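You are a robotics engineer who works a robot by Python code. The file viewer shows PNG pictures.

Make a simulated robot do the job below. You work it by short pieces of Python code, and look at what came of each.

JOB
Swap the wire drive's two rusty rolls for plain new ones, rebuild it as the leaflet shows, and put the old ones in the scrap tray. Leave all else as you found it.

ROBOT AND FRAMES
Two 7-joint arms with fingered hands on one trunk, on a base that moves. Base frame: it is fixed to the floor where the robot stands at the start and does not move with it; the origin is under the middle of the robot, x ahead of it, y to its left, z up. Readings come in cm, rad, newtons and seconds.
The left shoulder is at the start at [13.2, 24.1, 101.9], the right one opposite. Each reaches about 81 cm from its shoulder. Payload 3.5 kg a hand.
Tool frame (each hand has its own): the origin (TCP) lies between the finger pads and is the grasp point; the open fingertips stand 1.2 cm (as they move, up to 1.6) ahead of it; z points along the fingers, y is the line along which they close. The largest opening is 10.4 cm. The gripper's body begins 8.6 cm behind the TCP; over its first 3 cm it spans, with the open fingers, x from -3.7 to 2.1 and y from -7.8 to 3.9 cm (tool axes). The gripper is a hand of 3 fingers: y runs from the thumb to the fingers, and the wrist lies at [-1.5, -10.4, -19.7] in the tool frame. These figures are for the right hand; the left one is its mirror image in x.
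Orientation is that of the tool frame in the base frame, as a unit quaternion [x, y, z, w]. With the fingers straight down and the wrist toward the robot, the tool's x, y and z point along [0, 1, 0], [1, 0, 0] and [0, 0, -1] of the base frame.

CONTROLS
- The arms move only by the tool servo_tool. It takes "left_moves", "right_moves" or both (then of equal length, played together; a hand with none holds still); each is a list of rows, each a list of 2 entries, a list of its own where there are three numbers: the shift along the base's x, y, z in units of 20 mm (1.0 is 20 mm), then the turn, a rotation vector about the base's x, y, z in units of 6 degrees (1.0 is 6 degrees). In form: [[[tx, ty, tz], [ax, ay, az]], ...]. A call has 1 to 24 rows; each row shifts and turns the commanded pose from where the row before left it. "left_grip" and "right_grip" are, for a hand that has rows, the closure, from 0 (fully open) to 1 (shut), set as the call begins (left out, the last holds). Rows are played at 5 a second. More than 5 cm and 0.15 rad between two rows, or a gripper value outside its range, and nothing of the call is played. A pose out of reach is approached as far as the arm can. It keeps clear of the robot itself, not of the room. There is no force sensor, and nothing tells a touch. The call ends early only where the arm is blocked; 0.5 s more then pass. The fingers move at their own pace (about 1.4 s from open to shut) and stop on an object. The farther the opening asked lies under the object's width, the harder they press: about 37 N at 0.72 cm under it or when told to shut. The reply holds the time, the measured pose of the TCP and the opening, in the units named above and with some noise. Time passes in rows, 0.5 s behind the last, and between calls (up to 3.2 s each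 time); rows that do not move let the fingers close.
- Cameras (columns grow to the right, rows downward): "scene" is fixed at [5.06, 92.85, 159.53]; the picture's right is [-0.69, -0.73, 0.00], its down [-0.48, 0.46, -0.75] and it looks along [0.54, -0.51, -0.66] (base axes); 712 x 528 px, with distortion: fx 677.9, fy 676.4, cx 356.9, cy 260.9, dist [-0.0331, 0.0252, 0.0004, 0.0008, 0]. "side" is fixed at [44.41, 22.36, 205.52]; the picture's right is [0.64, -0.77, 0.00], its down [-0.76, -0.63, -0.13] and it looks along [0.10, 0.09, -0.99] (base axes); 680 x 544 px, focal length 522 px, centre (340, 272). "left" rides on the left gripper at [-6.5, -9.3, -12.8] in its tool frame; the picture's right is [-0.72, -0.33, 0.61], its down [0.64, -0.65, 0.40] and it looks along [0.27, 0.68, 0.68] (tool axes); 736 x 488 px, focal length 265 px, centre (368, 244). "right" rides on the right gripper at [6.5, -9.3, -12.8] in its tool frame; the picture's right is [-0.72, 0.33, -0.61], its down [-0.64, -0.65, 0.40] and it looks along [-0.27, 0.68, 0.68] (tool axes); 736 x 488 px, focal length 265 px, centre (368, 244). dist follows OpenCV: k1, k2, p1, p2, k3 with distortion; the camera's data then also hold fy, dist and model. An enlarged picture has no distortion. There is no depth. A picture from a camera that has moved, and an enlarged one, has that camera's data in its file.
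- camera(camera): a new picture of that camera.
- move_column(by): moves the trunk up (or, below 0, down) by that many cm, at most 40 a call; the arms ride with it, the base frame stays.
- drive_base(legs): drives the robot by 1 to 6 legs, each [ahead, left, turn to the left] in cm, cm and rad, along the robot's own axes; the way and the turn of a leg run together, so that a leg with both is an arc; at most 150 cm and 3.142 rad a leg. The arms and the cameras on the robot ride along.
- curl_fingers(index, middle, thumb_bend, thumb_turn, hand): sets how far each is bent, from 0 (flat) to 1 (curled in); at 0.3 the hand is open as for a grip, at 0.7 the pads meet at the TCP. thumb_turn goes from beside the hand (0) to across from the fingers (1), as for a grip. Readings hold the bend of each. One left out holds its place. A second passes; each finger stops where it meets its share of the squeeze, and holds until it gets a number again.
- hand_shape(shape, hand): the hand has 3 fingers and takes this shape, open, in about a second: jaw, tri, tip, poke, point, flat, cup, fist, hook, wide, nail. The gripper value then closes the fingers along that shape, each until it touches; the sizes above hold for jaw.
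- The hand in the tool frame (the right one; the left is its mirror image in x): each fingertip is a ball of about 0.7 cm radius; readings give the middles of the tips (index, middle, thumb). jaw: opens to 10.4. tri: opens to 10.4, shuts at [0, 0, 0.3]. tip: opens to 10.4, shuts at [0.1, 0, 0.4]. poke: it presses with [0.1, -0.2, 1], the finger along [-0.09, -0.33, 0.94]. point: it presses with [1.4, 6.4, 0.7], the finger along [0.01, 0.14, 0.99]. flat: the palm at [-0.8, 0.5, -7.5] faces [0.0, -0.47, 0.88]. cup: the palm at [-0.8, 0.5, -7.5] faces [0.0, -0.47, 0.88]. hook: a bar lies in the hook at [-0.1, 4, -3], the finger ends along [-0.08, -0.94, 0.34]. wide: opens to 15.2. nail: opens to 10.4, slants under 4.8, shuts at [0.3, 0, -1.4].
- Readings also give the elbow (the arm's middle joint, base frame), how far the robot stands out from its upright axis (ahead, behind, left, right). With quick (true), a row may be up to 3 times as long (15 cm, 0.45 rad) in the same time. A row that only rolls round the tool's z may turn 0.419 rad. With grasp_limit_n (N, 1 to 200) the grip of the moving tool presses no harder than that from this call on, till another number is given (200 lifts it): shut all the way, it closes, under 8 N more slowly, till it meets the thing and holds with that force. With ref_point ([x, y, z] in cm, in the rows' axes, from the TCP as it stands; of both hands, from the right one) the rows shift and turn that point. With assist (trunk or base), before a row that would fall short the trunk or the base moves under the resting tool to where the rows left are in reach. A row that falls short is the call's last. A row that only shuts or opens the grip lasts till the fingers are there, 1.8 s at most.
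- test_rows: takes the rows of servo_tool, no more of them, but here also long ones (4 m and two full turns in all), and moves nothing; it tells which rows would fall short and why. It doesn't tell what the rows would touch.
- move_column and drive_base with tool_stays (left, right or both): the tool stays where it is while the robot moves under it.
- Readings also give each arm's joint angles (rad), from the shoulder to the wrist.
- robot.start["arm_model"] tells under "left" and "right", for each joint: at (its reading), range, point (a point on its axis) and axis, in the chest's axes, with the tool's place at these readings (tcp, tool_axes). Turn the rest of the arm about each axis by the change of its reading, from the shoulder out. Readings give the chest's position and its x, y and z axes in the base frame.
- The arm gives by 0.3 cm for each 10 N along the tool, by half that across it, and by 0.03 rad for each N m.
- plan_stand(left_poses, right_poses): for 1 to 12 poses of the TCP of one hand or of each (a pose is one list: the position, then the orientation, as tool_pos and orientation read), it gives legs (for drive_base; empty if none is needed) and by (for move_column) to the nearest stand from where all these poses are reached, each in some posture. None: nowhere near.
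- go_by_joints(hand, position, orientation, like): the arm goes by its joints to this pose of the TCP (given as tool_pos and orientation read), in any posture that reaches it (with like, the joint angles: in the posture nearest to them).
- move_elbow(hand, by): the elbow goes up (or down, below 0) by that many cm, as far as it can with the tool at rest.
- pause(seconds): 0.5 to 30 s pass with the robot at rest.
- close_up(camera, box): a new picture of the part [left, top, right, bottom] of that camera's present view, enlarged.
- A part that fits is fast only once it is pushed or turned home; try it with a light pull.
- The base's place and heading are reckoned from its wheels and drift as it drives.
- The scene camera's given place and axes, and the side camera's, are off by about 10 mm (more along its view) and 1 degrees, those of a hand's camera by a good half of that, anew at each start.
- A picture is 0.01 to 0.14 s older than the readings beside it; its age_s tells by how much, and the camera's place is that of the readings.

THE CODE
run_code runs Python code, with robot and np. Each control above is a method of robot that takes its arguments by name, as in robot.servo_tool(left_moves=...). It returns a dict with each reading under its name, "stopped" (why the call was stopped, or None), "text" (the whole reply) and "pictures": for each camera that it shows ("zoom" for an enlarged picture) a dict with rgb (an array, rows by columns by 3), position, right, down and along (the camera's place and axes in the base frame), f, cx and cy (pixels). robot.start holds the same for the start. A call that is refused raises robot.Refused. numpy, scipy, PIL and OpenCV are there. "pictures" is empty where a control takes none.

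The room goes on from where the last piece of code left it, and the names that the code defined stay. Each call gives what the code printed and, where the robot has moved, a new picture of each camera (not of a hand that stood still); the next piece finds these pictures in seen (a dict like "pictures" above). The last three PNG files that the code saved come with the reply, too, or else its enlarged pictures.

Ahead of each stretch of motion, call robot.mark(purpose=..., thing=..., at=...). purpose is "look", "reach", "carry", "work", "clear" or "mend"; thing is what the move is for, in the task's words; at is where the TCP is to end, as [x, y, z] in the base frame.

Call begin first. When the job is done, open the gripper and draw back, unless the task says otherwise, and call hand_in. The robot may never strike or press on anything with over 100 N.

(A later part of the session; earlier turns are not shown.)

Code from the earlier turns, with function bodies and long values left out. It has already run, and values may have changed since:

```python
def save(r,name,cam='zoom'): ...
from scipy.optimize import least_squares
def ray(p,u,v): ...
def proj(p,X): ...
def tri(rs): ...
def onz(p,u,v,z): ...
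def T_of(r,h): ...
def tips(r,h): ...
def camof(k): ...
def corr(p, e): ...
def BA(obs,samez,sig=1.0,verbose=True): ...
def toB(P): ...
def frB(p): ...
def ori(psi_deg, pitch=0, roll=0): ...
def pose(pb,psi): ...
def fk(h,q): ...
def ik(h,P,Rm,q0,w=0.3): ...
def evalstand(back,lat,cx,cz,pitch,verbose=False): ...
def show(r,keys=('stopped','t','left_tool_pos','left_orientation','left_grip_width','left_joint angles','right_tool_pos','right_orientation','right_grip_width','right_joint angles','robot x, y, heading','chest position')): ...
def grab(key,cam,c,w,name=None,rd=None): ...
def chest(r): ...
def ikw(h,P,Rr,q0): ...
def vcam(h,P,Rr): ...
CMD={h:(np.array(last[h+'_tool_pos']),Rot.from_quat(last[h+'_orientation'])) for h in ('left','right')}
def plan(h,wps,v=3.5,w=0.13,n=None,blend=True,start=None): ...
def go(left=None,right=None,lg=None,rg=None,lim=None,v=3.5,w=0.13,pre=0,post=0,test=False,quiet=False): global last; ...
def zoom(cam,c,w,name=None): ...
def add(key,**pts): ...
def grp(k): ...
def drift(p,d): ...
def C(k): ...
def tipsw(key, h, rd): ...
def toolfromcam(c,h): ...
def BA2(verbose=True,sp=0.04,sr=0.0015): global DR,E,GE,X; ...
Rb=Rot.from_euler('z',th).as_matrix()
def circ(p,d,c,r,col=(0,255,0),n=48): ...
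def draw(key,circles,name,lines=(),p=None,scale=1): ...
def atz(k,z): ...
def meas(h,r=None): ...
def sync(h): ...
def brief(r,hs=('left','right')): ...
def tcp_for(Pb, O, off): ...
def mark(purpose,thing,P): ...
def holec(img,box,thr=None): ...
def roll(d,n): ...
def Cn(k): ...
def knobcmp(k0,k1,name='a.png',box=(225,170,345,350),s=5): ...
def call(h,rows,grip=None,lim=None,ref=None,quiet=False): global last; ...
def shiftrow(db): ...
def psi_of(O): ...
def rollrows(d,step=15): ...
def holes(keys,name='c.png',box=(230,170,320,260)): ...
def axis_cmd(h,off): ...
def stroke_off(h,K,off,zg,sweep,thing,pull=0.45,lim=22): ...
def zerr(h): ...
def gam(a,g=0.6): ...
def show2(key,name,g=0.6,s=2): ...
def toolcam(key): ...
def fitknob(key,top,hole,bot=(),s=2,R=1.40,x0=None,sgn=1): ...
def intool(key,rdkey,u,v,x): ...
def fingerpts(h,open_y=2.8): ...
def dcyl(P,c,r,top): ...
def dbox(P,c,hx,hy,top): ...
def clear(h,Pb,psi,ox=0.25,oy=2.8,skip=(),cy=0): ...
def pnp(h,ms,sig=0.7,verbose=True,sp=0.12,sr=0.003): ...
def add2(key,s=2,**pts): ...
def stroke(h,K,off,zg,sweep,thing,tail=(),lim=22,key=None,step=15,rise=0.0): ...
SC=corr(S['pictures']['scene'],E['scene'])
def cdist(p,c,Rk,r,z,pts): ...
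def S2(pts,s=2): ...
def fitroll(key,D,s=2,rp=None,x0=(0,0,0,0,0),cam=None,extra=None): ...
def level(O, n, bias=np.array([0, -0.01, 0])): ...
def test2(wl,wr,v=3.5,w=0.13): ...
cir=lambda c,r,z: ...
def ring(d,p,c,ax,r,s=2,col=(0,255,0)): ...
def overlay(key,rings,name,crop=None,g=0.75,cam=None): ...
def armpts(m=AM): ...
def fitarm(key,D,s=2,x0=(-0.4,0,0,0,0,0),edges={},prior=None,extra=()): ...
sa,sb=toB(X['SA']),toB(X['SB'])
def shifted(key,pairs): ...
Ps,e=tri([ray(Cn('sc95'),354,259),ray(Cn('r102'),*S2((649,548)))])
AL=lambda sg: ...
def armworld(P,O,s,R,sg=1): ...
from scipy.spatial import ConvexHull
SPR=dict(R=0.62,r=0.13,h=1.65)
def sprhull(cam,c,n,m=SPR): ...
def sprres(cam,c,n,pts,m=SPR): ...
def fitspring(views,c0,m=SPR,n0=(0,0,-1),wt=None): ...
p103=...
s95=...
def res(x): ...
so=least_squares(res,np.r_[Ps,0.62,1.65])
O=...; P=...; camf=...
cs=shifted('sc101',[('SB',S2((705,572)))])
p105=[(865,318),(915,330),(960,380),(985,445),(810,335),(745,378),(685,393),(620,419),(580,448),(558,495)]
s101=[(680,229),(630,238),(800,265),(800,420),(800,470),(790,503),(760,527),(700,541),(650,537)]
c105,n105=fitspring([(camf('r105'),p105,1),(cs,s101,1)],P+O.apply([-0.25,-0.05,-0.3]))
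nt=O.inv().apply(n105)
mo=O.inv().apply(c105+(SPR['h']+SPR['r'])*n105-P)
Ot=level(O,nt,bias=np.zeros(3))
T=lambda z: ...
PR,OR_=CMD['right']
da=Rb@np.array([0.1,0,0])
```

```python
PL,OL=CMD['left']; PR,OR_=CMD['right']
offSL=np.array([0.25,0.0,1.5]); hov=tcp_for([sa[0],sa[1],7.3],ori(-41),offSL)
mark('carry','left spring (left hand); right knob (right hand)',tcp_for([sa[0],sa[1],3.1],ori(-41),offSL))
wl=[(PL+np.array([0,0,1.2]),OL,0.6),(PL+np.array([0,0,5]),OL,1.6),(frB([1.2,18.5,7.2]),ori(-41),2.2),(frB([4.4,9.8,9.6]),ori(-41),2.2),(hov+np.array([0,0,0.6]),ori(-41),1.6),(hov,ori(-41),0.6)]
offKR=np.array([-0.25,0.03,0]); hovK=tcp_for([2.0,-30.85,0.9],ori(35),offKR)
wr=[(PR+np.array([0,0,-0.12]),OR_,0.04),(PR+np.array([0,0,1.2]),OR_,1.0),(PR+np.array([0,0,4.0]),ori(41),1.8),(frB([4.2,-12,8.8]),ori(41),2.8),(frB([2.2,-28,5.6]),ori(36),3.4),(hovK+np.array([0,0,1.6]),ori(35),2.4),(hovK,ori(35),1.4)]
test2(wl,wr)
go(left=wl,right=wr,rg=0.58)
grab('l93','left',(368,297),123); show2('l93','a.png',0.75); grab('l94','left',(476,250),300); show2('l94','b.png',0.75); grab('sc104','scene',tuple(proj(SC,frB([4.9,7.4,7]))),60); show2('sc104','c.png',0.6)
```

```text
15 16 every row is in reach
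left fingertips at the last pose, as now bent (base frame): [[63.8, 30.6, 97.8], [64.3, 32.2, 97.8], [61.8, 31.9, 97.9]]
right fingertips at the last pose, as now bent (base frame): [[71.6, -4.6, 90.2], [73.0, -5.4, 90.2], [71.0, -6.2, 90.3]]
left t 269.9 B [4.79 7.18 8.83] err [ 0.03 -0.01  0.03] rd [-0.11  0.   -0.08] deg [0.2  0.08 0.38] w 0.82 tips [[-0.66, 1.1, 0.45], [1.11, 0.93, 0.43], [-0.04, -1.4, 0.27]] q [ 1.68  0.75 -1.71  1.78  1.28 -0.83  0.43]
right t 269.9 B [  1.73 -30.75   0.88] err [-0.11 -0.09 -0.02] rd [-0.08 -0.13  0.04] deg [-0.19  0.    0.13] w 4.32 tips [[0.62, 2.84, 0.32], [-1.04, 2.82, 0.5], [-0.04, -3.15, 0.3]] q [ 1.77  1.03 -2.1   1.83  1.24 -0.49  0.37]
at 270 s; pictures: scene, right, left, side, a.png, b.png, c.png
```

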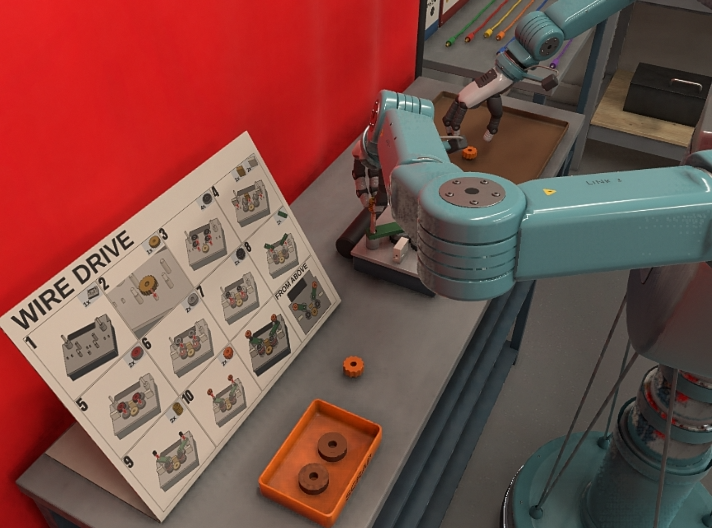

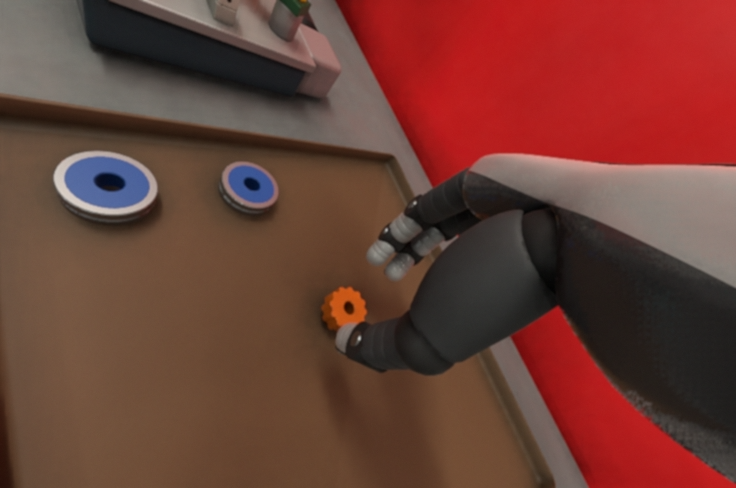

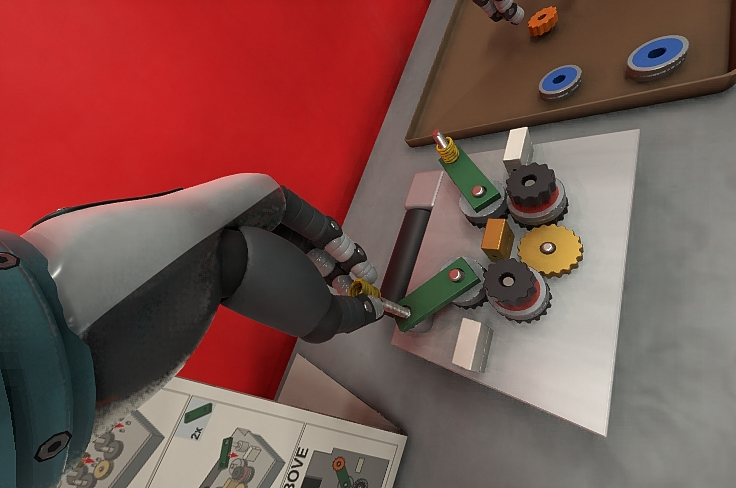

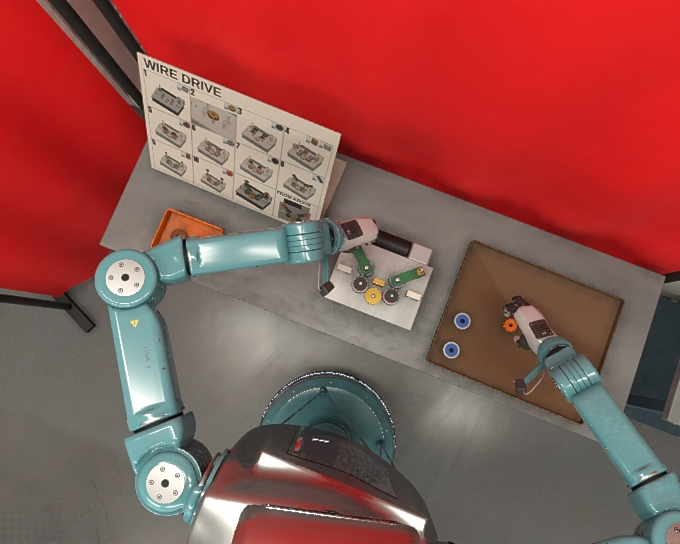

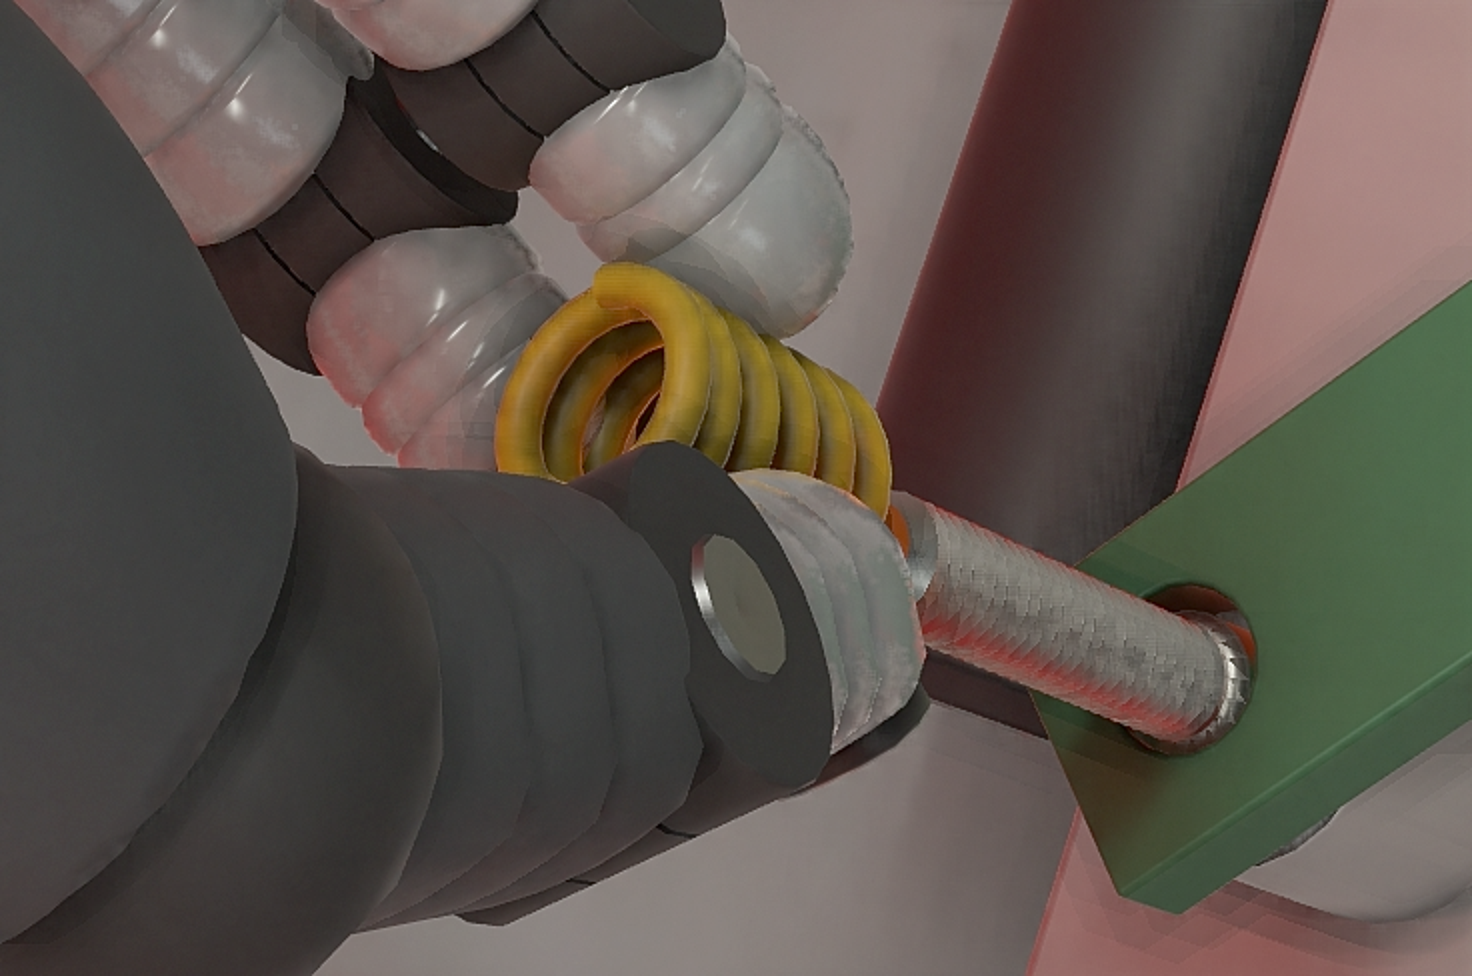

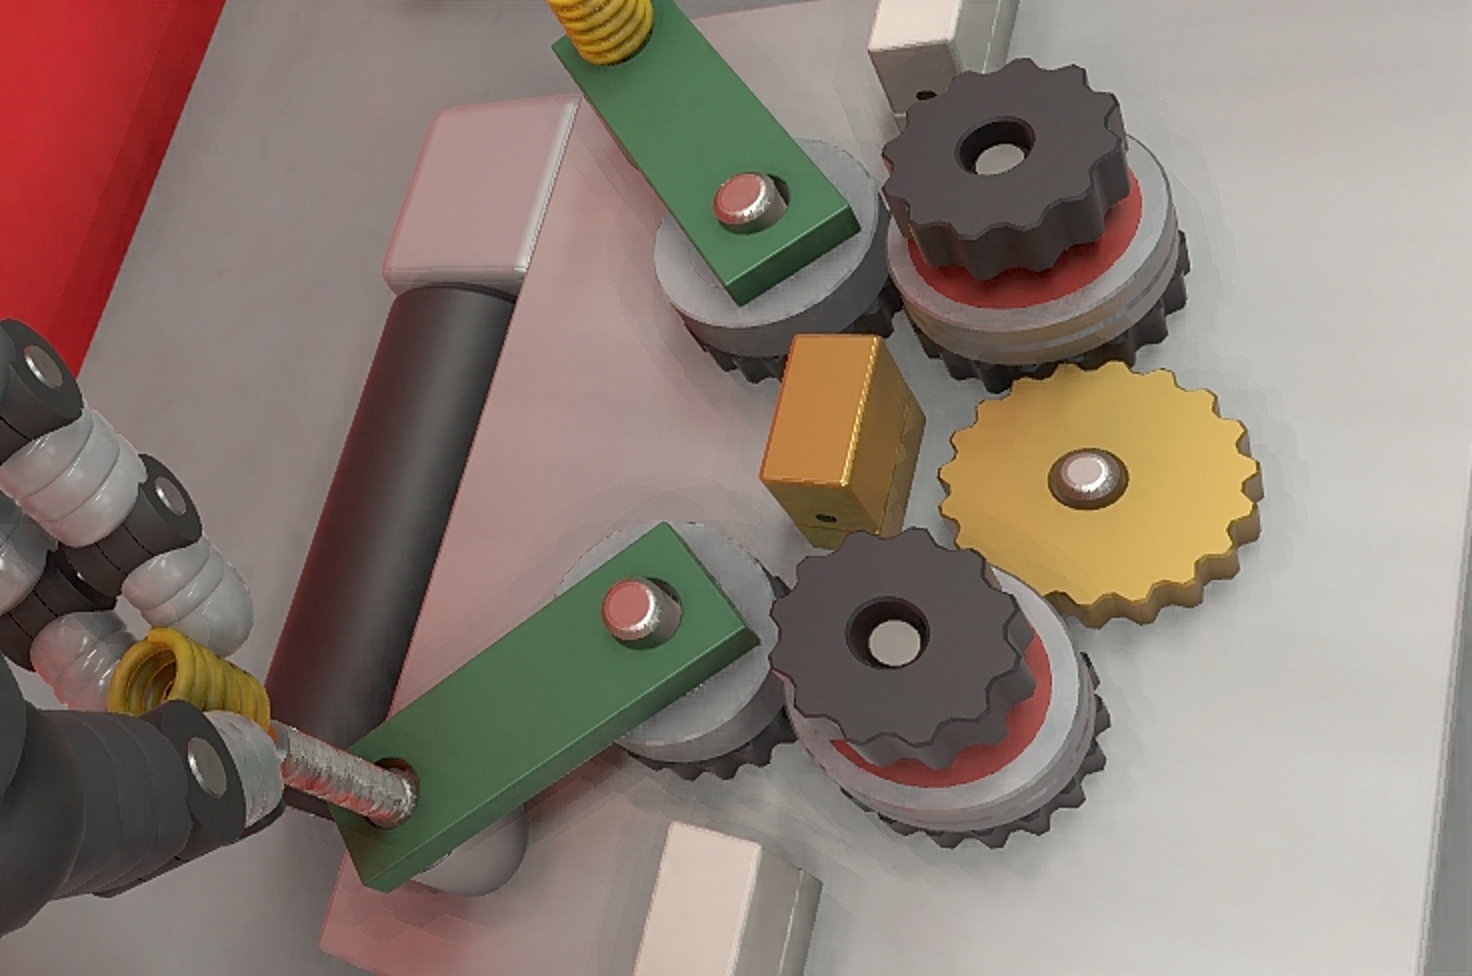

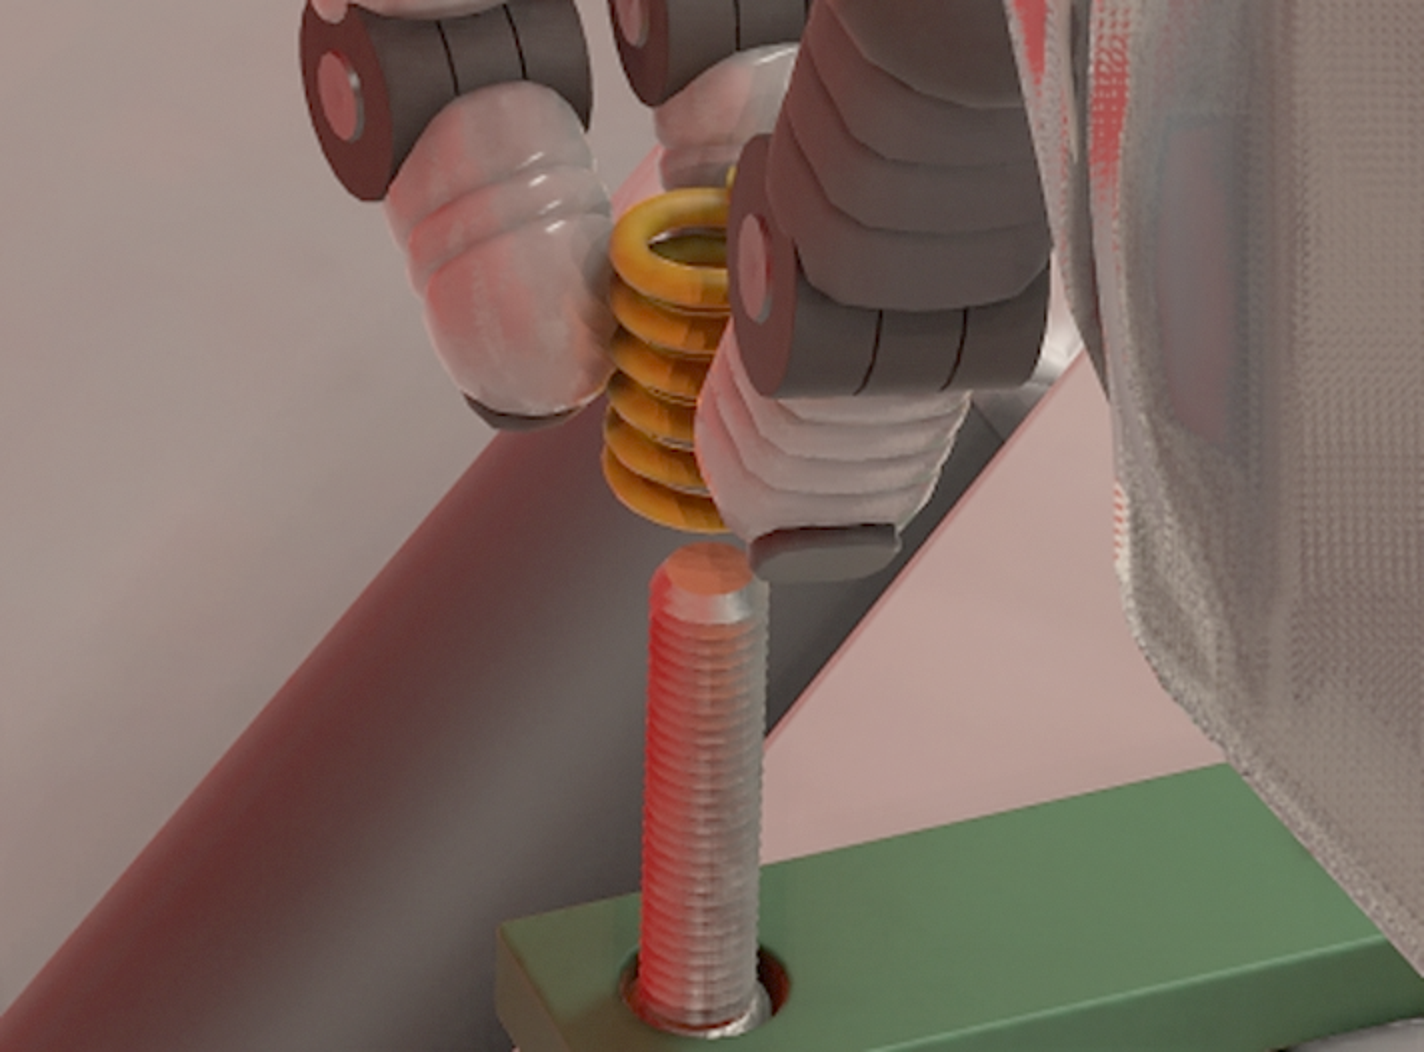

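```python
P,O,camf=pnp('left',[('l94','BA',(887,632),2),('l94','G',(1084,470),2),('l94','PB',(738,195),2),('l94','BB',(995,145),2),('l94','PA',(629,606),2)],sig=0.8)
cs=shifted('sc104',[('SA',S2((709,569)))])
p93=[(497,460),(500,405),(525,350),(565,305),(680,285),(730,312),(790,348),(840,380),(875,415),(891,470),(889,510)]
s104=[(700,188),(650,198),(615,228),(609,290),(605,375),(601,460),(612,492),(650,519),(705,533)]
c93,n93=fitspring([(camf('l93'),p93,1),(cs,s104,1)],P+O.apply([0.25,-0.05,-0.3]))
print('in tool',O.inv().apply(c93-P).round(2),O.inv().apply(n93).round(3))
```

```text
pnp [4.75 7.19 8.78] shift [-0.03  0.01 -0.06] [ 0.05  0.01 -0.14] sd [0.03 0.02 0.05] res [ 0.1  0.2  0.3  0.6  1.  -0.5 -0.9  0.2 -0.3 -0.5] vs cmd [-0.   -0.   -0.02] [0.24 0.09 0.24]
2D shift [-0.7  0.1]
top [4.92 7.25 9.12] mouth [4.93 7.36 7.38] axis [ 0.004  0.061 -0.998] rms 1.3 sd [0.02 0.01 0.01 0.02 0.01]
in tool [ 0.16  0.09 -0.34] [ 0.047 -0.033  0.998]
at 270 s; pictures: none, as the robot has not moved
```

```python
grab('r109','right',(345,305),123); show2('r109','a.png',0.8); grab('sc105','scene',tuple(proj(SC,frB([2,-30.85,-2.5]))),60); show2('sc105','b.png',0.7)
```

```text
at 270 s; pictures: a.png, b.png
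```

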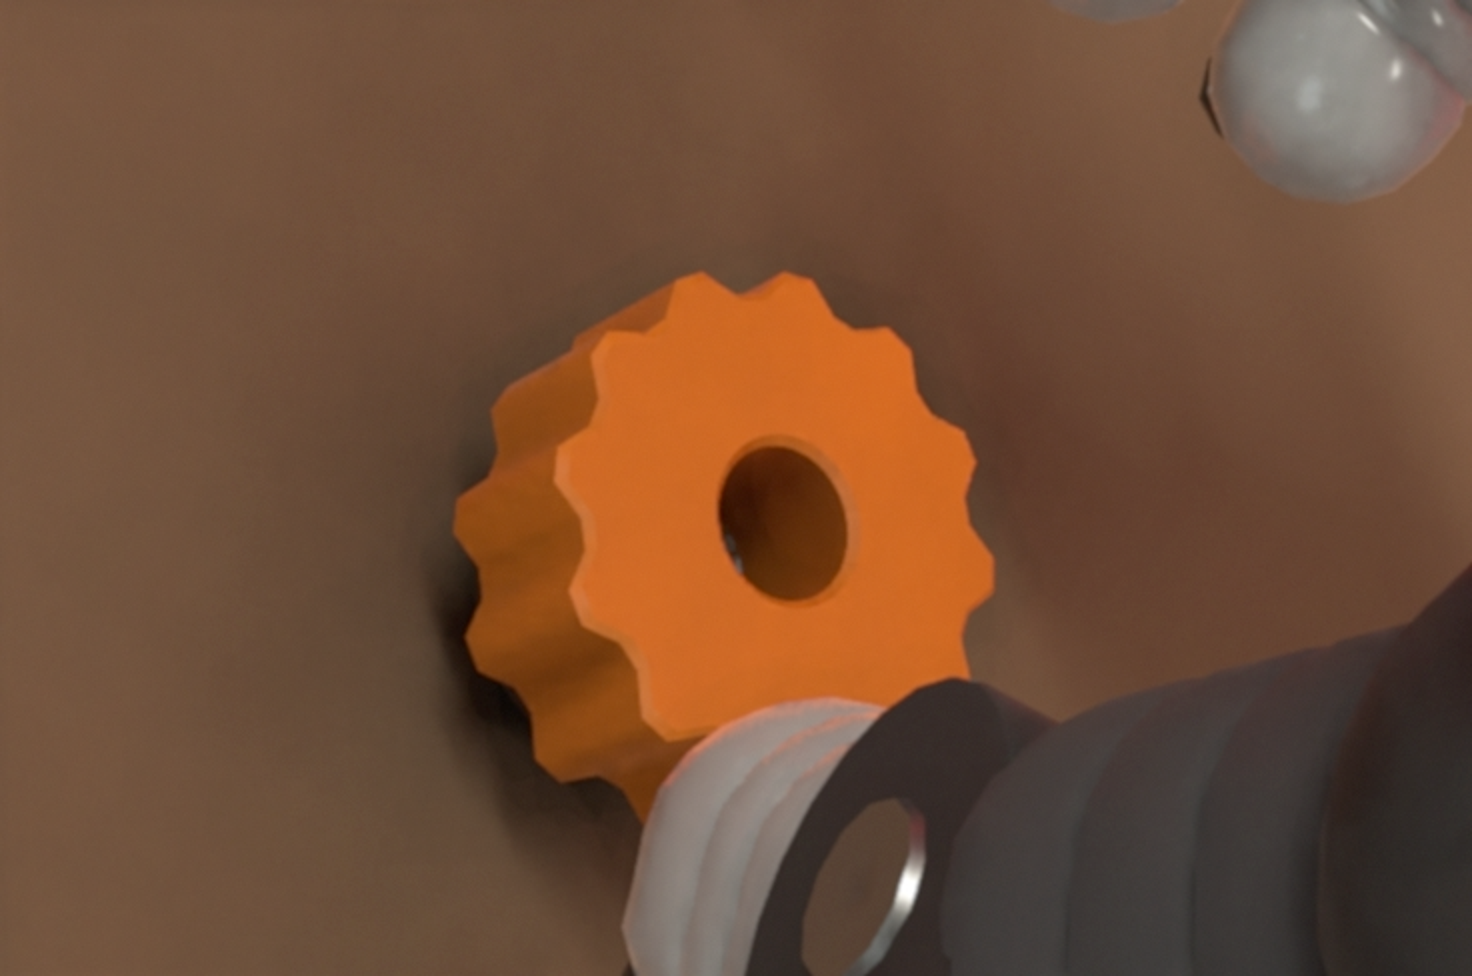

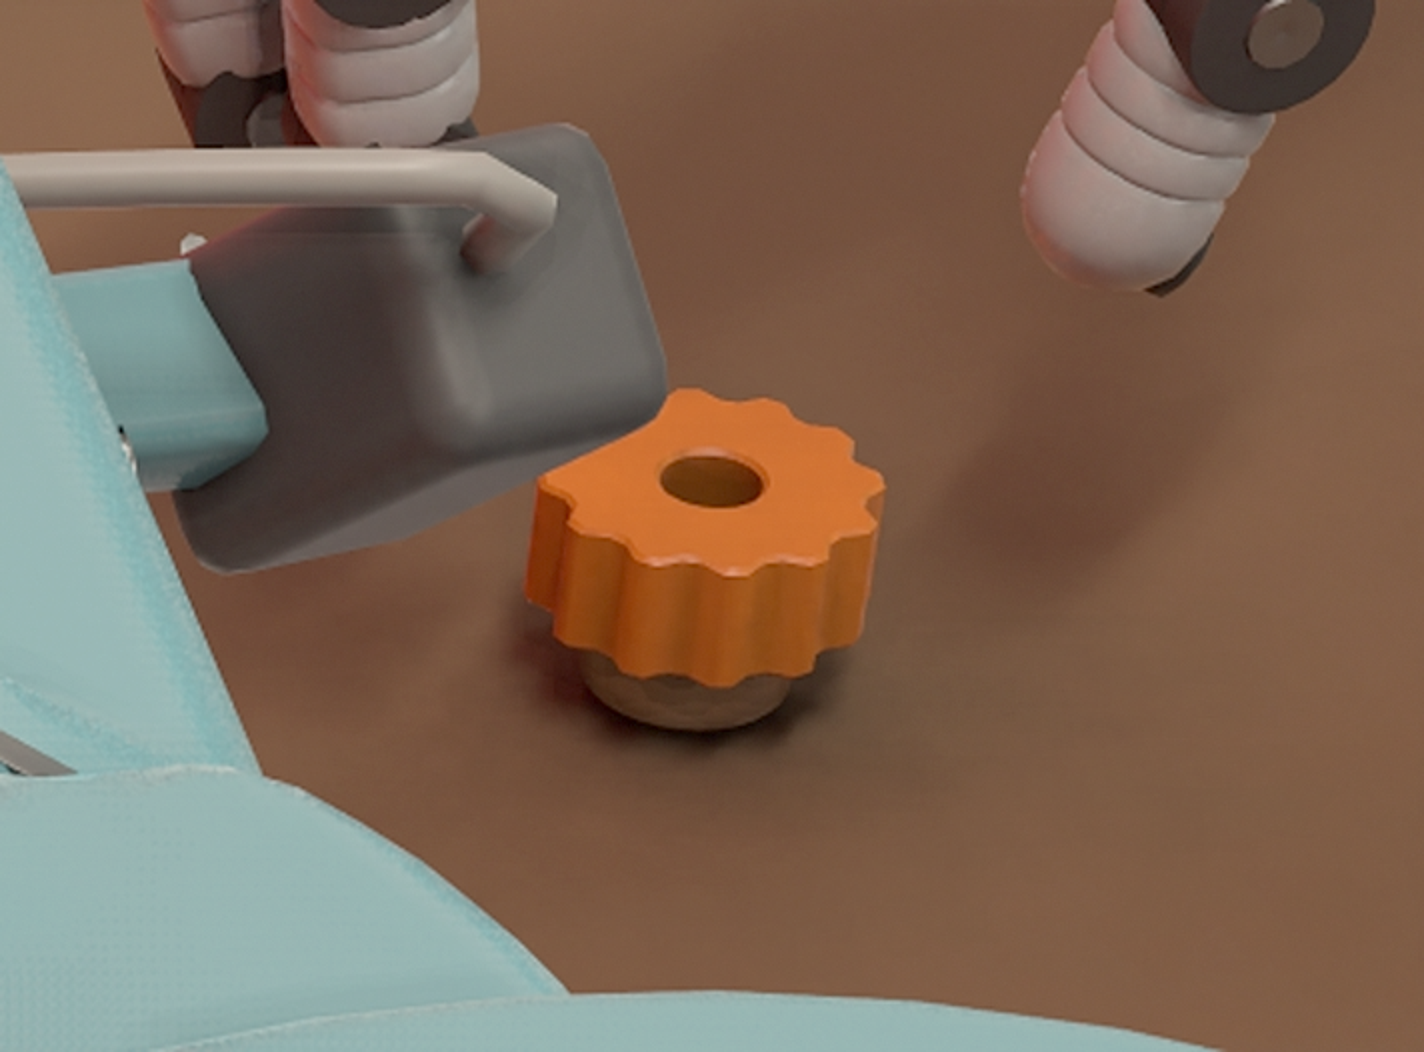

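```python
top=[(0,(660,722)),(1,(584,607)),(2,(567,464)),(3,(603,342)),(4,(690,277)),(5,(798,277)),(6,(900,339)),(7,(969,447)),(8,(993,577))]
bot=[(0,(548,770)),(1,(471,655)),(2,(455,513)),(3,(499,398))]
for sg in (1,-1): fitknob('r109',top,(788,520),bot,sgn=sg)
W,e=tri([ray(Cn('sc105'),*S2((712,479))),ray(Cn('r109'),*S2((788,520)))]); Pm,Om=meas('right'); print(toB(W).round(2),np.round(e,2),Om.inv().apply(W-Pm).round(2))
```

```text
r109 top centre (tool) [-0.17 -0.08  2.62] axis [-0.01   0.012  1.   ] tilt 0.9 rms 1.41
r109 top centre (tool) [-0.39  0.24  3.22] axis [ 0.534 -0.768 -0.354] tilt 110.7 rms 4.08
[  2.04 -30.95  -2.07] [0.02 0.02] [-0.34  0.14  2.96]
at 270 s; pictures: none, as the robot has not moved
```

```python
CMD['left']=(P,O); nt=O.inv().apply(n93); mo=O.inv().apply(c93+(SPR['h']+SPR['r'])*n93-P)
Ot=level(O,nt,bias=np.zeros(3)); T=lambda z: tcp_for([4.915,7.385,z],Ot,mo)
PR,OR_=CMD['right']; d=np.array([-0.32+0.2,0.11-0.0,2.92+0.4])
go(left=[(T(6.95),Ot,0.2),(T(5.6),Ot,0.3)],right=[(PR+OR_.apply([d[0],d[1],d[2]-1]),OR_,0.7),(PR+OR_.apply(d),OR_,0.45)],w=0.035)
grab('l95','left',(368,297),123,'a.png'); grab('sc106','scene',tuple(proj(SC,frB([4.9,7.4,6]))),60); show2('sc106','c.png',0.6); grab('r110','right',(368,297),123); show2('r110','b.png',0.8)
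```

```text
left t 271.7 B [4.75 7.25 7.  ] err [ 0.01 -0.05 -0.01] rd [-0.17  0.08  0.01] deg [-0.05  0.1  -0.01] w 0.55 tips [[-0.62, 0.9, 0.29], [1.12, 0.7, 0.46], [-0.03, -0.95, 0.22]] q [ 1.61  0.78 -1.7   1.76  1.28 -0.74  0.4 ]
right t 271.7 B [  1.85 -30.73  -2.41] err [-0.14 -0.03  0.01] rd [-0.11 -0.08 -0.1 ] deg [-0.18 -0.11  0.26] w 4.32 tips [[0.62, 2.84, 0.32], [-1.04, 2.82, 0.5], [-0.04, -3.15, 0.3]] q [ 1.67  1.   -2.1   1.77  1.17 -0.43  0.41]
at 272 s; pictures: scene, right, left, side, a.png, c.png, b.png
```

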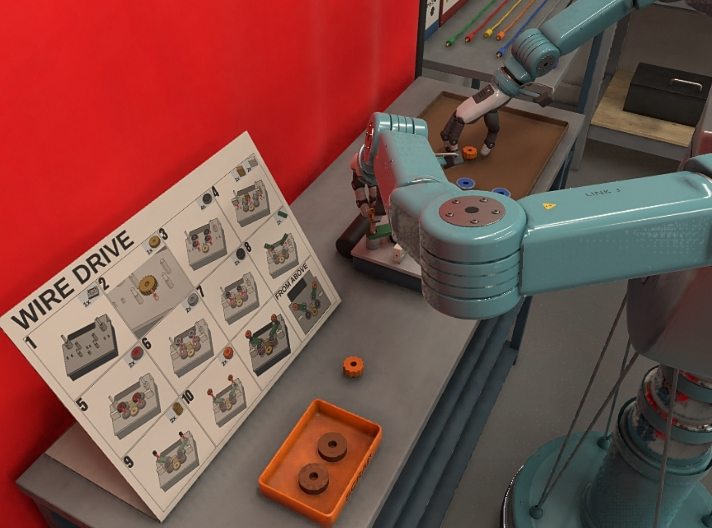

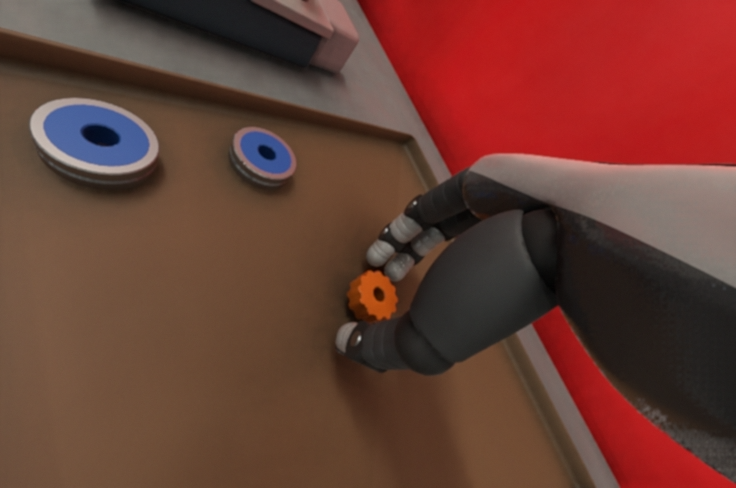

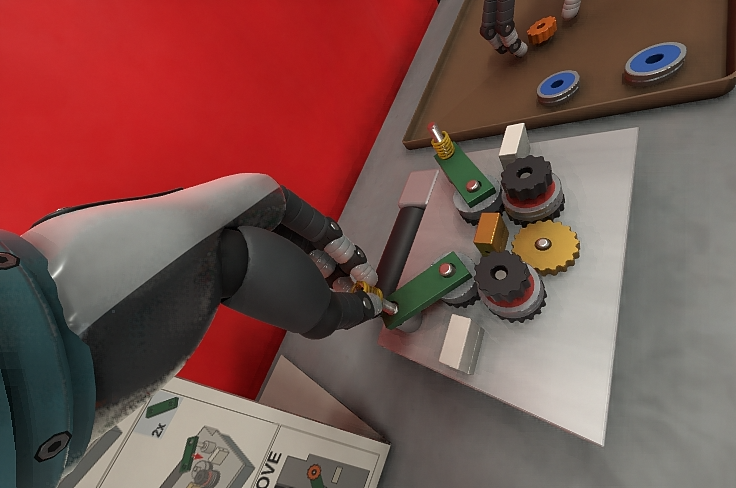

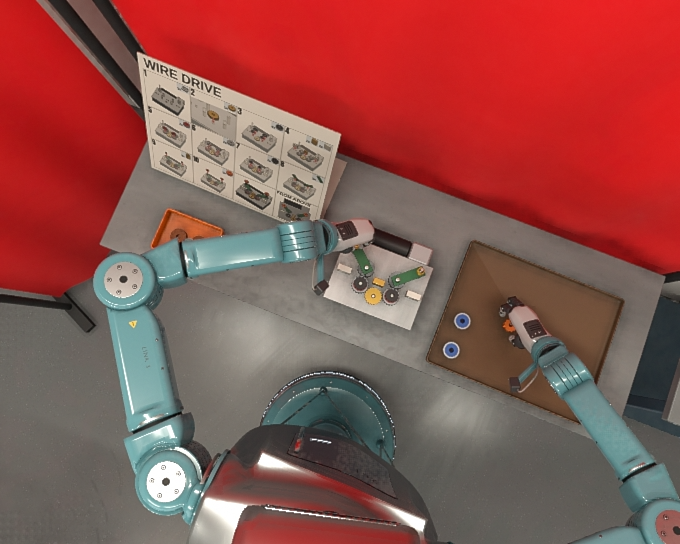

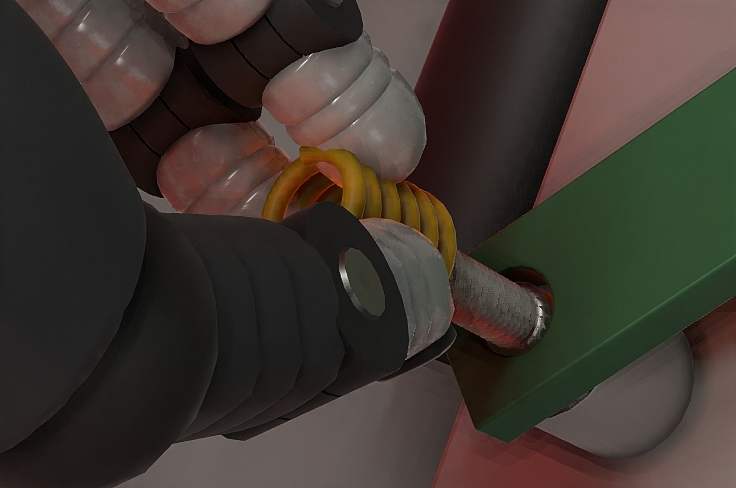

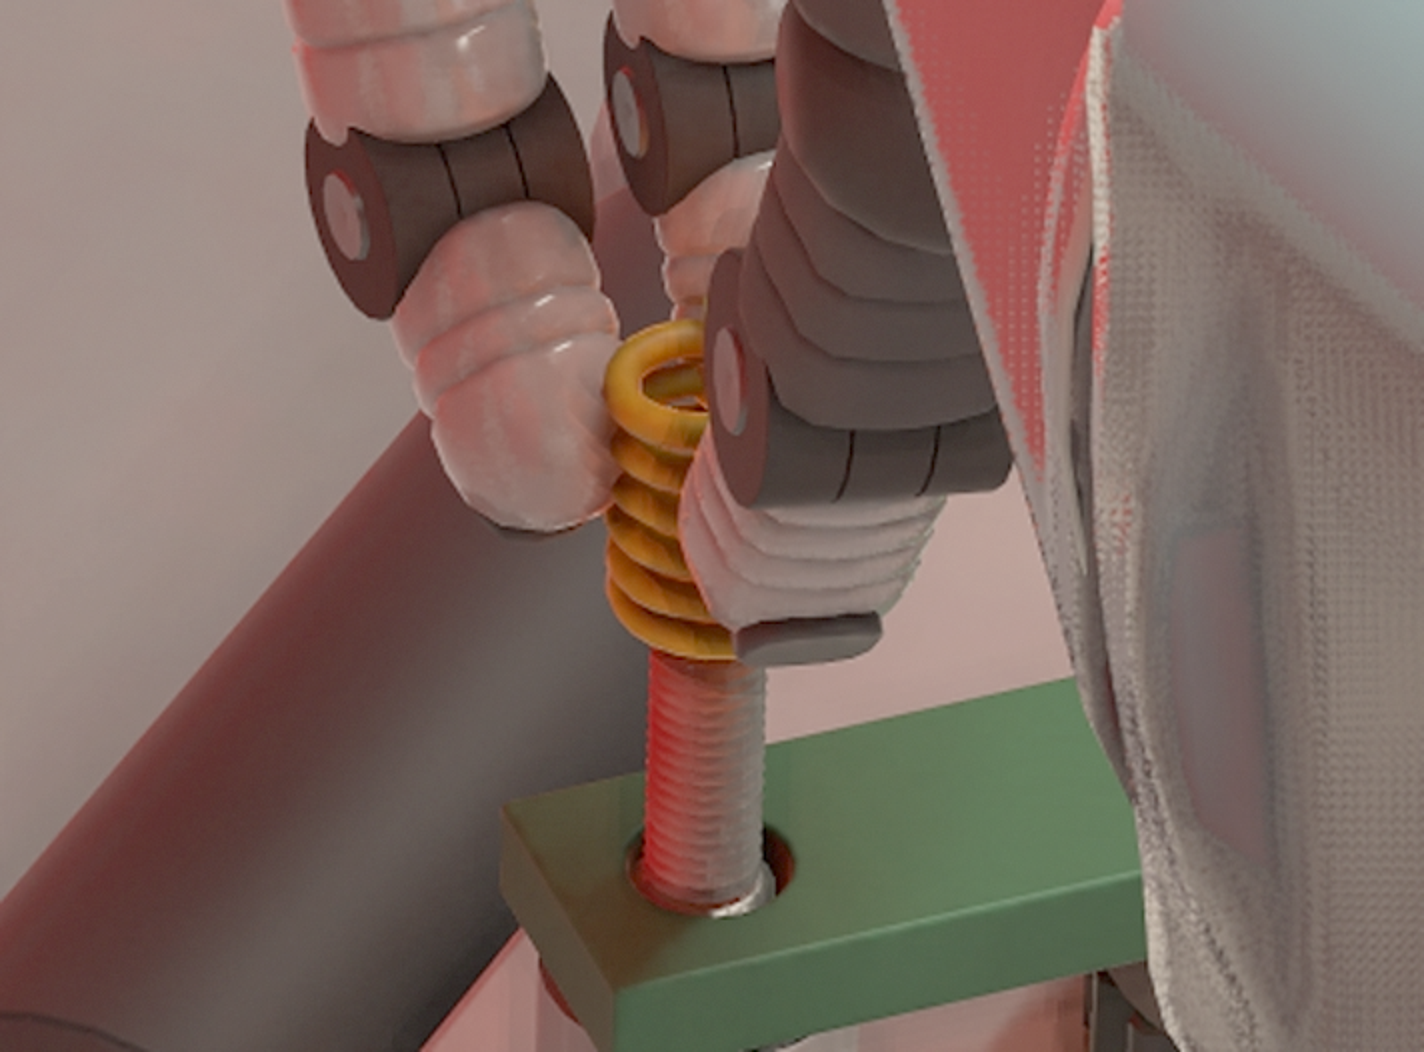

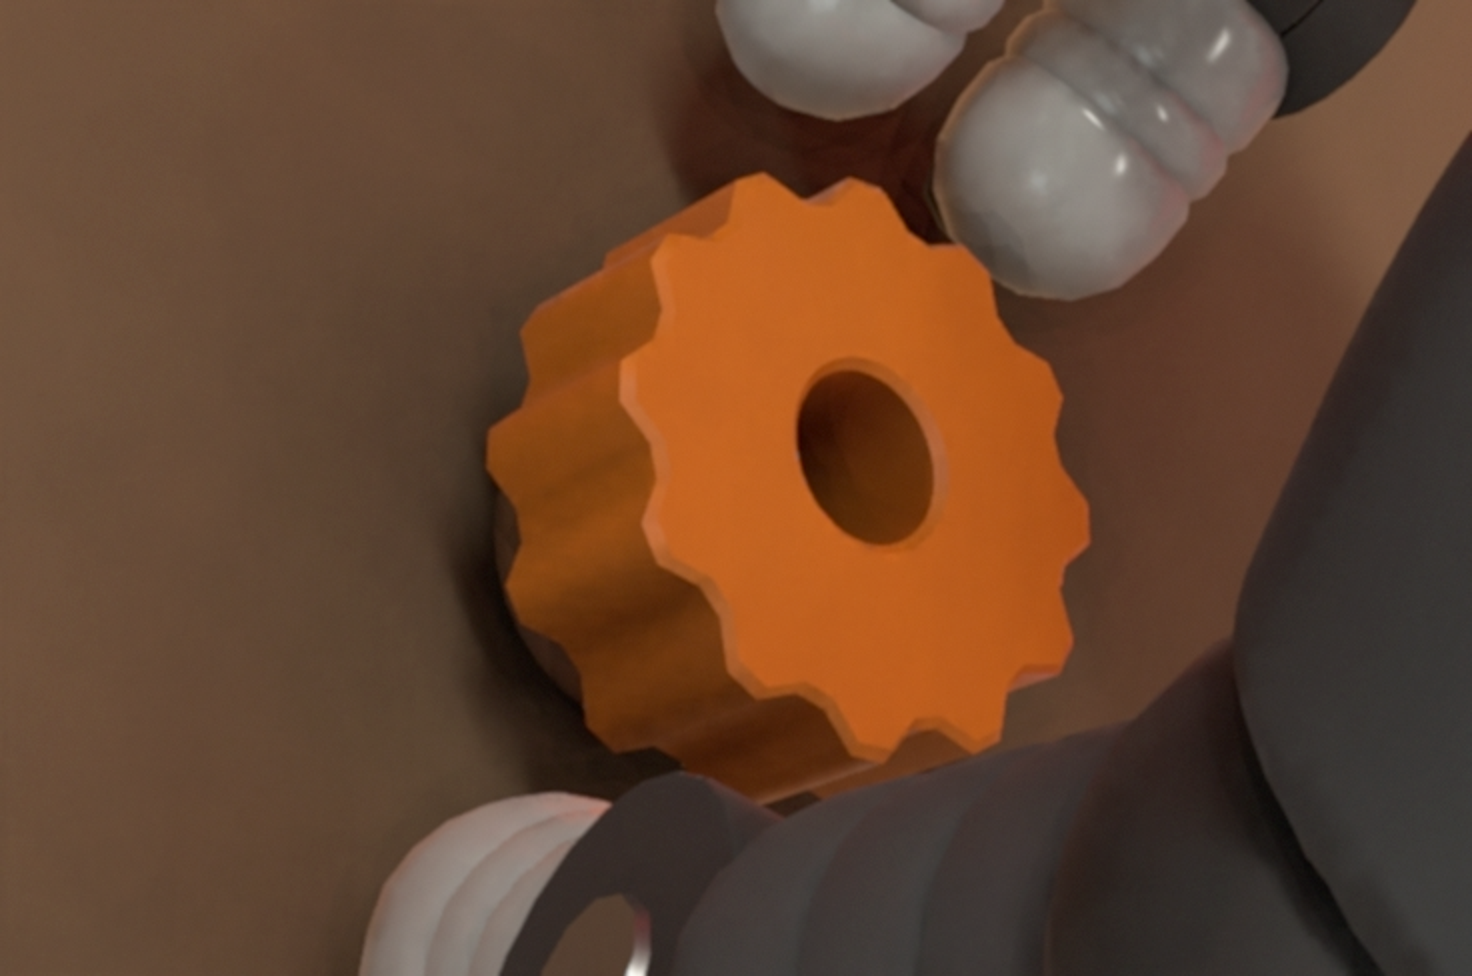

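```python
PL,OL=CMD['left']
go(left=[(PL+np.array([0,0,-2.45]),OL,0.36)])
grab('sc107','scene',tuple(proj(SC,frB([4.9,7.4,5]))),60,'c.png')
mark('clear','left spring (left hand); right knob (right hand)',frB([4.7,7.2,8.8]))
go(left=[],right=[],lg=0.58,rg=1.0,lim=10,post=2)
grab('sc108','scene',tuple(proj(SC,frB([4.9,7.4,5]))),60,'b.png'); grab('r111','right',(368,297),123); show2('r111','a.png',0.8)
```

```text
left t 273.6 B [4.84 7.34 4.71] err [0.1  0.04 0.15] rd [-0.15  0.07 -0.01] deg [-0.21 -0.09  0.02] w 0.35 tips [[-0.66, 0.76, 0.26], [1.21, 0.73, 0.42], [0.0, -0.85, 0.32]] q [ 1.56  0.77 -1.71  1.74  1.23 -0.7   0.41]
left t 275.3 B [4.72 7.34 4.43] err [-0.02  0.04 -0.13] rd [-0.07 -0.03 -0.05] deg [-0.12  0.03  0.04] w 4.42 tips [[-0.54, 2.85, 0.37], [1.08, 2.96, 0.44], [-0.01, -3.02, 0.27]] q [ 1.56  0.77 -1.72  1.74  1.23 -0.7   0.41]
right t 275.3 B [  1.83 -30.72  -2.41] err [-0.16 -0.03  0.01] rd [-0.13 -0.08 -0.09] deg [-0.19 -0.1   0.27] w 2.09 tips [[0.6, 1.67, 0.36], [-1.09, 1.86, 0.49], [-0.05, -1.91, 0.34]] q [ 1.67  1.   -2.1   1.77  1.17 -0.43  0.41]
at 275 s; pictures: scene, right, left, side, c.png, b.png, a.png
```

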